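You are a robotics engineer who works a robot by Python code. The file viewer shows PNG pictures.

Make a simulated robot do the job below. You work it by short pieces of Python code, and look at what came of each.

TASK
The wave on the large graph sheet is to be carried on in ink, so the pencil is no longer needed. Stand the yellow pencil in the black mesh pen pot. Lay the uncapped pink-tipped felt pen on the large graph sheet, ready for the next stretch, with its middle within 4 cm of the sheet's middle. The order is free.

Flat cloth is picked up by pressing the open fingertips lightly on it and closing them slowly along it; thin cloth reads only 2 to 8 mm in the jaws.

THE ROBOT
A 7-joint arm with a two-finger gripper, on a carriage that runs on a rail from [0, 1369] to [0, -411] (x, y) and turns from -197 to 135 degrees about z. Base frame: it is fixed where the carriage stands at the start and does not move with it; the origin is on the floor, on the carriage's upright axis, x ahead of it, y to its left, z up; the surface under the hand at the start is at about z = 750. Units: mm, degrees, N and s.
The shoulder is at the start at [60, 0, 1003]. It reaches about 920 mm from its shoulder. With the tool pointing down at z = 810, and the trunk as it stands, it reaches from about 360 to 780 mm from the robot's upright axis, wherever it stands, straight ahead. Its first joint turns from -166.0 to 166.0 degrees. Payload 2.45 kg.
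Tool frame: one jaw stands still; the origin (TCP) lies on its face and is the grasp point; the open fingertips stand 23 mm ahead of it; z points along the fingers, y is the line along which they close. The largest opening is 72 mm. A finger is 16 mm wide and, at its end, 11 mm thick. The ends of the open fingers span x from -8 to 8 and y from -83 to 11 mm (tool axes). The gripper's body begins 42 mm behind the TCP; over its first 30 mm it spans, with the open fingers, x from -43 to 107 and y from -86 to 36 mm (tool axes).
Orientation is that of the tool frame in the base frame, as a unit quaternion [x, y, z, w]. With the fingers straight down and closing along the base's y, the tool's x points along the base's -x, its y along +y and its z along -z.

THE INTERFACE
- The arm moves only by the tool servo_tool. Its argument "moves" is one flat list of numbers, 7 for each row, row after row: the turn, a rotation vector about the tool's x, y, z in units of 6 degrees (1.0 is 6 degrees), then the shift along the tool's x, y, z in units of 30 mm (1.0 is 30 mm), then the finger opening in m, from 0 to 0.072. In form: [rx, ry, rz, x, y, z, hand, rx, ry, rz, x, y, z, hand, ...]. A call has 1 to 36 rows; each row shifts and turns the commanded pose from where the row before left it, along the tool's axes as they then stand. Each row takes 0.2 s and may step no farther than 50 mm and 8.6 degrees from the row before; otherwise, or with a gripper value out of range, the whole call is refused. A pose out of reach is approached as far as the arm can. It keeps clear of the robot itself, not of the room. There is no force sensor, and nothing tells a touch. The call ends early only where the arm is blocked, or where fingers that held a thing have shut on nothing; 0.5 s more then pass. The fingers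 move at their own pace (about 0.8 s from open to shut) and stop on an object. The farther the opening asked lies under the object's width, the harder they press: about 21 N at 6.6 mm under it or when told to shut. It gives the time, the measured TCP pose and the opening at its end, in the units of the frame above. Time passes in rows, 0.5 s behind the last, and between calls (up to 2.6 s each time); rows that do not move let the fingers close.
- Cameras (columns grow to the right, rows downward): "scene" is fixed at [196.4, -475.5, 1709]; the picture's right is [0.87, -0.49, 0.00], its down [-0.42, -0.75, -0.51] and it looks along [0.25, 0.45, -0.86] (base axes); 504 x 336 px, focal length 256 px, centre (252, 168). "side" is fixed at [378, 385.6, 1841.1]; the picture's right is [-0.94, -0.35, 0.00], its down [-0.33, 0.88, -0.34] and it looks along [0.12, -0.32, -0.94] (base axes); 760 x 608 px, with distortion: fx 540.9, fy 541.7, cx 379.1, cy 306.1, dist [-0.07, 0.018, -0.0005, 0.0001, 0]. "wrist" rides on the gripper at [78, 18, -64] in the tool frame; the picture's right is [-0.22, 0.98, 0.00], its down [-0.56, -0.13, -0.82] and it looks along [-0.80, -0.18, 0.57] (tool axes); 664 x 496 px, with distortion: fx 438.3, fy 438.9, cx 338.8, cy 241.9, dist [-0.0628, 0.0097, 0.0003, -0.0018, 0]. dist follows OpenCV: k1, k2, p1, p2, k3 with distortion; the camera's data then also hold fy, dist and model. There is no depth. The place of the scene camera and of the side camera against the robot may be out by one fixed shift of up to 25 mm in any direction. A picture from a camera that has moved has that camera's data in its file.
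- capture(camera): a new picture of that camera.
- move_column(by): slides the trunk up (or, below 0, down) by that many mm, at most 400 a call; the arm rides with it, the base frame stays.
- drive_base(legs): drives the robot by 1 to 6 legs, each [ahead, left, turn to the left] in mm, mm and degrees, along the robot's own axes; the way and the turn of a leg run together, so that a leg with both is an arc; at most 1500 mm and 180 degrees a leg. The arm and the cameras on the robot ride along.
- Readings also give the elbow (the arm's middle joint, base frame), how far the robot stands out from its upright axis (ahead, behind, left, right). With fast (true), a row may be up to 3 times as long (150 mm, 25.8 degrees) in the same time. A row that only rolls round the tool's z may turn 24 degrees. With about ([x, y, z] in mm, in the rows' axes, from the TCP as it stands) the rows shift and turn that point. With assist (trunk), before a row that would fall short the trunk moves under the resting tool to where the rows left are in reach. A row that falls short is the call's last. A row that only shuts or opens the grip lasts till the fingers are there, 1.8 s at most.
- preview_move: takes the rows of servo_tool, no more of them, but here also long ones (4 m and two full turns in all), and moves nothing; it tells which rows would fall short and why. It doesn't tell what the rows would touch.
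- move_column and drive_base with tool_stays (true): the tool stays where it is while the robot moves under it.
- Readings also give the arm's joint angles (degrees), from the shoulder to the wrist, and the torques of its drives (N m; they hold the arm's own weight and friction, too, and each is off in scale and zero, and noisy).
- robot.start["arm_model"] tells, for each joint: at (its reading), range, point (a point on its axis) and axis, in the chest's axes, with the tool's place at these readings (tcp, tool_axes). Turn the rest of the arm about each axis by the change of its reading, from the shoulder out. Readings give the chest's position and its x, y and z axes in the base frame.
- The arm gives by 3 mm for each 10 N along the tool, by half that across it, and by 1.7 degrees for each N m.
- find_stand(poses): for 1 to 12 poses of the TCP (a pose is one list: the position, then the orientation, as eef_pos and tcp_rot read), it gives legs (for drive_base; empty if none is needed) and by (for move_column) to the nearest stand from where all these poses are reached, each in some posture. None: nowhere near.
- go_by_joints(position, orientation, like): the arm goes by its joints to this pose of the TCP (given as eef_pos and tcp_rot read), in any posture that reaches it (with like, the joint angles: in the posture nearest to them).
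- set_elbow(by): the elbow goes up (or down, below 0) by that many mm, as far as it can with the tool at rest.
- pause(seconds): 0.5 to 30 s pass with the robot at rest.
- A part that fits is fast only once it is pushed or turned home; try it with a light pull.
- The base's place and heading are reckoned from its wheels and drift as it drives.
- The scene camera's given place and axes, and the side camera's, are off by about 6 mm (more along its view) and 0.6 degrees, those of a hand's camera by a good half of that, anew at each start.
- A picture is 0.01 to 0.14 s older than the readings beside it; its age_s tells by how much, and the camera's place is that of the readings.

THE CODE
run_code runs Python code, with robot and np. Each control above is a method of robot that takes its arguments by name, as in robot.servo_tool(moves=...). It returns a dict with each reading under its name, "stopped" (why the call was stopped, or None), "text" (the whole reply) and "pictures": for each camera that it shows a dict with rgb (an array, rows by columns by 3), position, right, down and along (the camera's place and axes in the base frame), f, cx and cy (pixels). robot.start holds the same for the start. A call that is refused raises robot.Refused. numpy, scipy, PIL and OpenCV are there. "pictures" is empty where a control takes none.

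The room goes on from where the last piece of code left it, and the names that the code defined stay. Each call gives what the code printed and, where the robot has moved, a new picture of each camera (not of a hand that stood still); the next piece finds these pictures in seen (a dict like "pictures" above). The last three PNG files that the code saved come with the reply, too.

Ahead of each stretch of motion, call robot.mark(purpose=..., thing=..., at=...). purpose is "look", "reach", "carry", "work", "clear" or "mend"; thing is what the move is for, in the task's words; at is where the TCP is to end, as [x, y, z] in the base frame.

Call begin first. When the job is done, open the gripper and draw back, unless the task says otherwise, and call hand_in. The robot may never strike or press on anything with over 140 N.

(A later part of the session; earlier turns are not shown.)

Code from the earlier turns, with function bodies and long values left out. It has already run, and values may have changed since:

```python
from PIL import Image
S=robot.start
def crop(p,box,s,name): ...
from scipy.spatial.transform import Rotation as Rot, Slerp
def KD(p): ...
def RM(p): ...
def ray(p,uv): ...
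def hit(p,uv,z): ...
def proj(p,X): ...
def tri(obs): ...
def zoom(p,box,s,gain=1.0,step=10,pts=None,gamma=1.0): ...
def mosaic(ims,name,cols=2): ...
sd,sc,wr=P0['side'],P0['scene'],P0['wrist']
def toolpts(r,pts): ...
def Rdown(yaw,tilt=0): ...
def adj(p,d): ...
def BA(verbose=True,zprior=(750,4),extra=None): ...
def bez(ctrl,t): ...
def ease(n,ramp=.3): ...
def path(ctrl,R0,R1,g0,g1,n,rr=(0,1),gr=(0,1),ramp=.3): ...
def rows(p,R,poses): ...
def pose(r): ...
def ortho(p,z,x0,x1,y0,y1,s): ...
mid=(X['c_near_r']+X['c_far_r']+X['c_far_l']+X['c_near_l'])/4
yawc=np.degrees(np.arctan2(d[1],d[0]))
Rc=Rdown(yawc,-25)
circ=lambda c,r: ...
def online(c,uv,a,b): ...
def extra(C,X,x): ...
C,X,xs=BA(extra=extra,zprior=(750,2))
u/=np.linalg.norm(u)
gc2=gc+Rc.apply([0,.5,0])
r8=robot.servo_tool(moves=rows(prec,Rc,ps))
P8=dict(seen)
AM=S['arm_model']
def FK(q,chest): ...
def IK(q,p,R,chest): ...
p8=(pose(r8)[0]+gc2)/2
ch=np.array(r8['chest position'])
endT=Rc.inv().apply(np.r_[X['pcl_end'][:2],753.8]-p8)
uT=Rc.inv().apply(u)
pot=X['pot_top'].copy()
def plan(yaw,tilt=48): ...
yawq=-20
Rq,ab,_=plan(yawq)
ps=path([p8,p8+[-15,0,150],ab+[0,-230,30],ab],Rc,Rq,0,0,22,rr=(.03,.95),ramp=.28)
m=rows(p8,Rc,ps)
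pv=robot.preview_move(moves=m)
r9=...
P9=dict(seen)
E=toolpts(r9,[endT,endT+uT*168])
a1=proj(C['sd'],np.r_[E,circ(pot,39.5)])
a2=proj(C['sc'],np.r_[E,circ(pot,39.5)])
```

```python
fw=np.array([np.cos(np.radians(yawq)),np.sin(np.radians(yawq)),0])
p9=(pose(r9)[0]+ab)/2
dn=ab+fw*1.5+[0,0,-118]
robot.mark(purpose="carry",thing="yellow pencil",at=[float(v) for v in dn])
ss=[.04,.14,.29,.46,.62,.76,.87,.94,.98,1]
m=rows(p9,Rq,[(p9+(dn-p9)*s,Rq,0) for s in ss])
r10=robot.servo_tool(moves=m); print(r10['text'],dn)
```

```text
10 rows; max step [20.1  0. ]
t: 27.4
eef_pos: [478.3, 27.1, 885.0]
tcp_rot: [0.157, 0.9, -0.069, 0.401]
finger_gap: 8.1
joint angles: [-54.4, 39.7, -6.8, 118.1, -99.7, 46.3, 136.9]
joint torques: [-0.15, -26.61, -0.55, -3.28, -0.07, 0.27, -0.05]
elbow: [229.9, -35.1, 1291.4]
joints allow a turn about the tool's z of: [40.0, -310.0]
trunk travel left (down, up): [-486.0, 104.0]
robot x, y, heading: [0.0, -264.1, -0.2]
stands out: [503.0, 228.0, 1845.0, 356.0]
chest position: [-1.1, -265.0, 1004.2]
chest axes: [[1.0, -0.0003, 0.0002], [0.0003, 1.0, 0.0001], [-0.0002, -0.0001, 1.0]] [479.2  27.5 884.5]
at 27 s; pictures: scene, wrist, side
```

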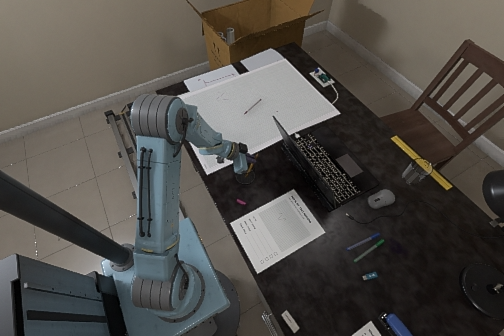

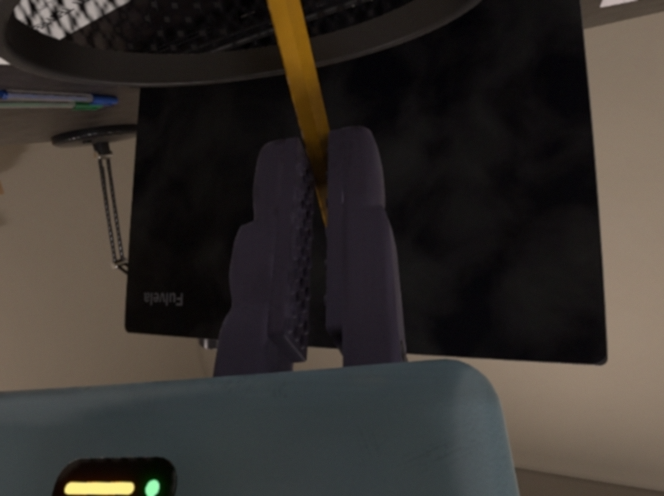

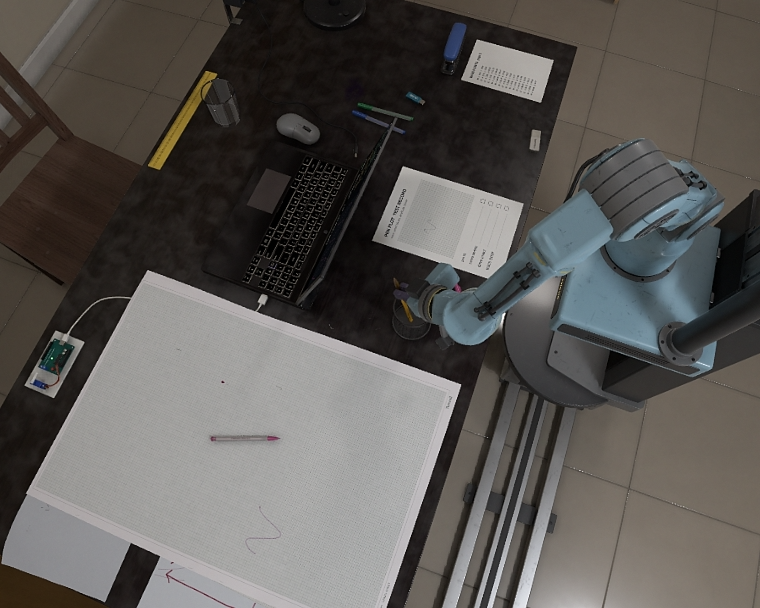

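```python
P10=dict(seen)
out=dn-fw*80+[0,0,135]
robot.mark(purpose="clear",thing="yellow pencil",at=[float(v) for v in out])
ps=[(dn,Rq,26)]+path([dn,dn+Rq.apply([0,6,-70]),out],Rq,Rq,26,72,8,gr=(0,.8))
r11=robot.servo_tool(moves=rows(dn,Rq,ps)); print(r11['text'])
```

```text
9 rows; max step [26.6  0. ]
t: 30.2
eef_pos: [403.4, 55.7, 1020.5]
tcp_rot: [0.158, 0.9, -0.069, 0.401]
finger_gap: 71.7
joint angles: [-61.2, 22.1, -2.2, 118.0, -82.1, 61.1, 111.2]
joint torques: [-0.15, -24.5, -0.59, -5.63, -0.92, 0.35, -0.05]
elbow: [155.4, -102.6, 1366.2]
joints allow a turn about the tool's z of: [60.0, -280.0]
trunk travel left (down, up): [-486.0, 104.0]
robot x, y, heading: [0.0, -264.1, -0.2]
stands out: [428.0, 228.0, 1845.0, 356.0]
chest position: [-0.8, -264.8, 1004.1]
chest axes: [[1.0, -0.0003, -0.0001], [0.0003, 1.0, -0.0001], [0.0001, 0.0001, 1.0]]
at 30 s; pictures: scene, wrist, side
```

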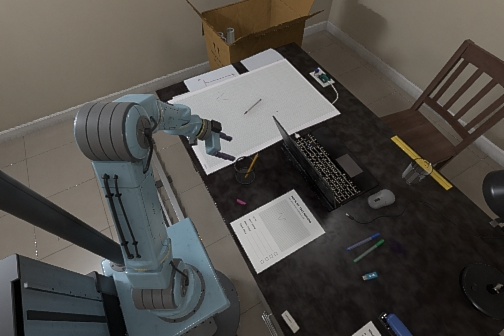

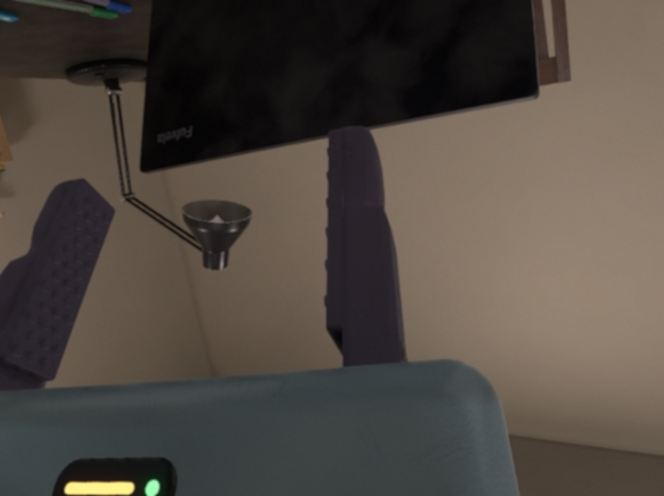

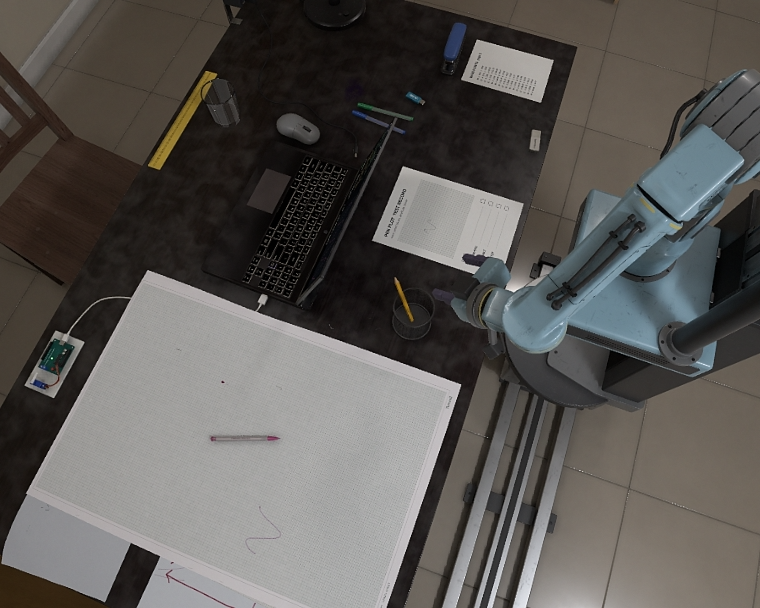

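```python
P11=dict(seen)
cs=robot.capture(camera='side');cc=robot.capture(camera='scene');print(cs.get('t'),cc.get('t'))
sdE=cs['pictures']['side'];scE=cc['pictures']['scene']
mosaic([zoom(P11['side'],(375,265,455,350),7,gamma=.6),zoom(sdE,(375,265,455,350),7,gamma=.6,pts=proj(C['sd'],circ(pot,39.5))),zoom(scE,(222,140,272,193),11,gamma=.6),zoom(sdE,(200,400,290,480),6,pts=proj(C['sd'],[mid+[0,0,4]]))],'a.png')
df=np.abs(np.asarray(sdE['rgb']).astype(int)-np.asarray(sd['rgb']).astype(int)).max(2)
Image.fromarray(np.clip(df*4,0,255).astype(np.uint8)).save('b.png')
mid=(X['c_near_r']+X['c_far_r']+X['c_far_l']+X['c_near_l'])/4
pm=(hit(C['sd'],(210,438.2),753.4)+hit(C['sd'],(280,437.9),753.4))/2
print(pm,mid,np.linalg.norm((pm-mid)[:2]))
```

```text
None None
[686.9 374.6 753.4] [685.8 376.2 749. ] 1.9329970508950292
at 30 s; pictures: a.png, b.png
```

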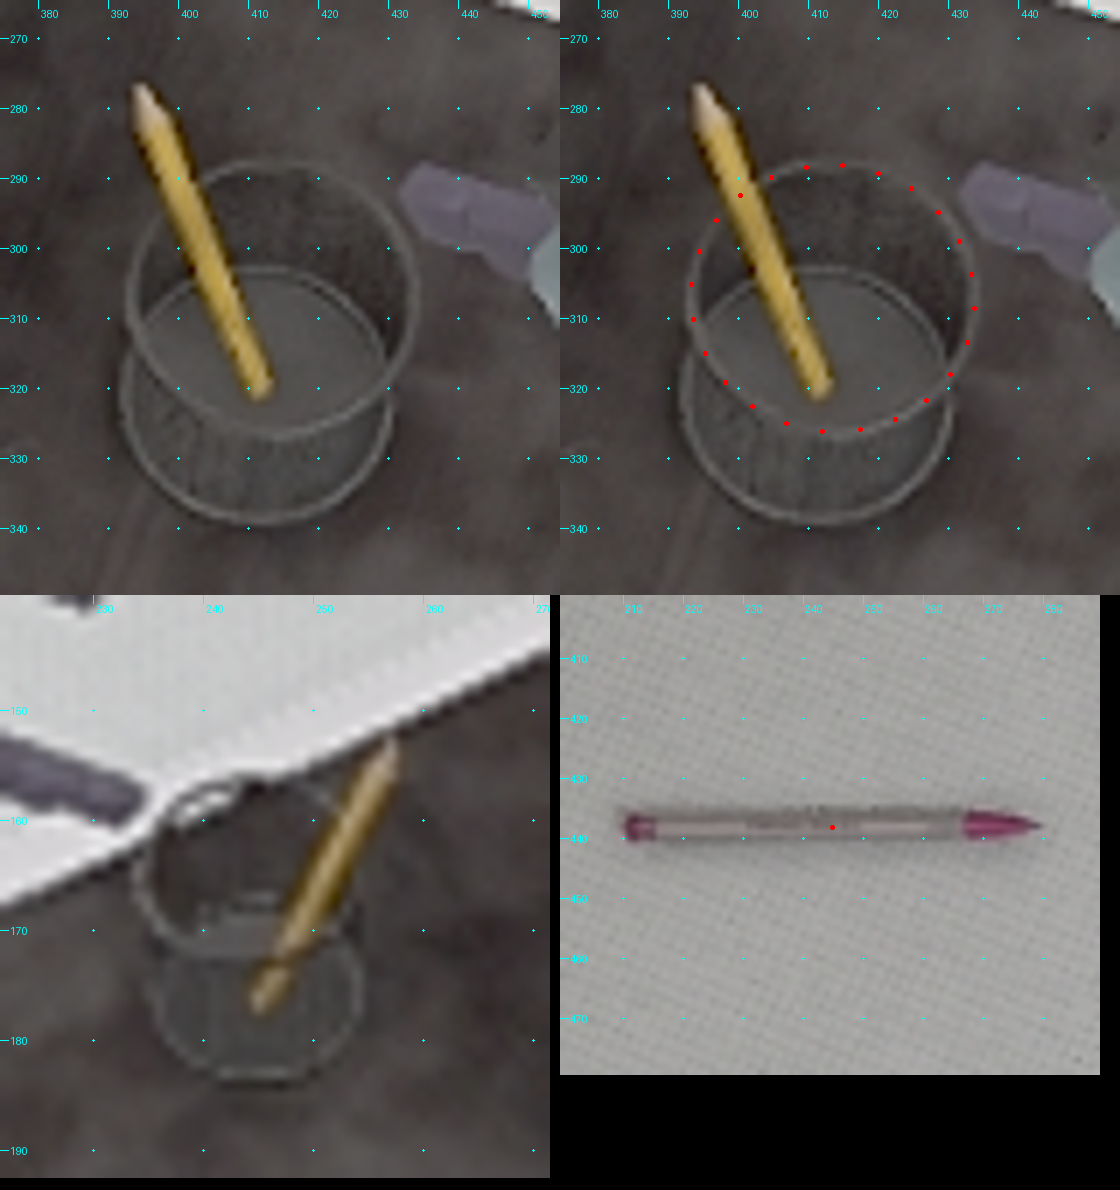

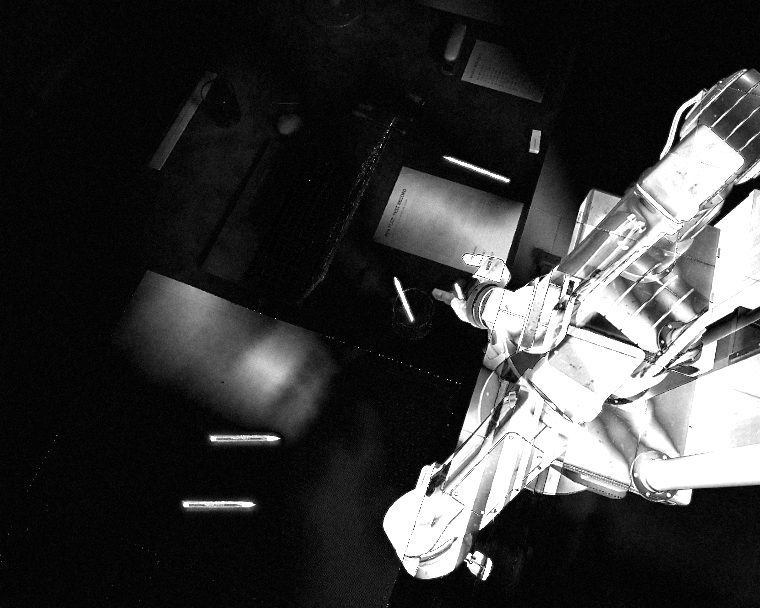

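Request:
hand_in()

```text
Handed in.
```

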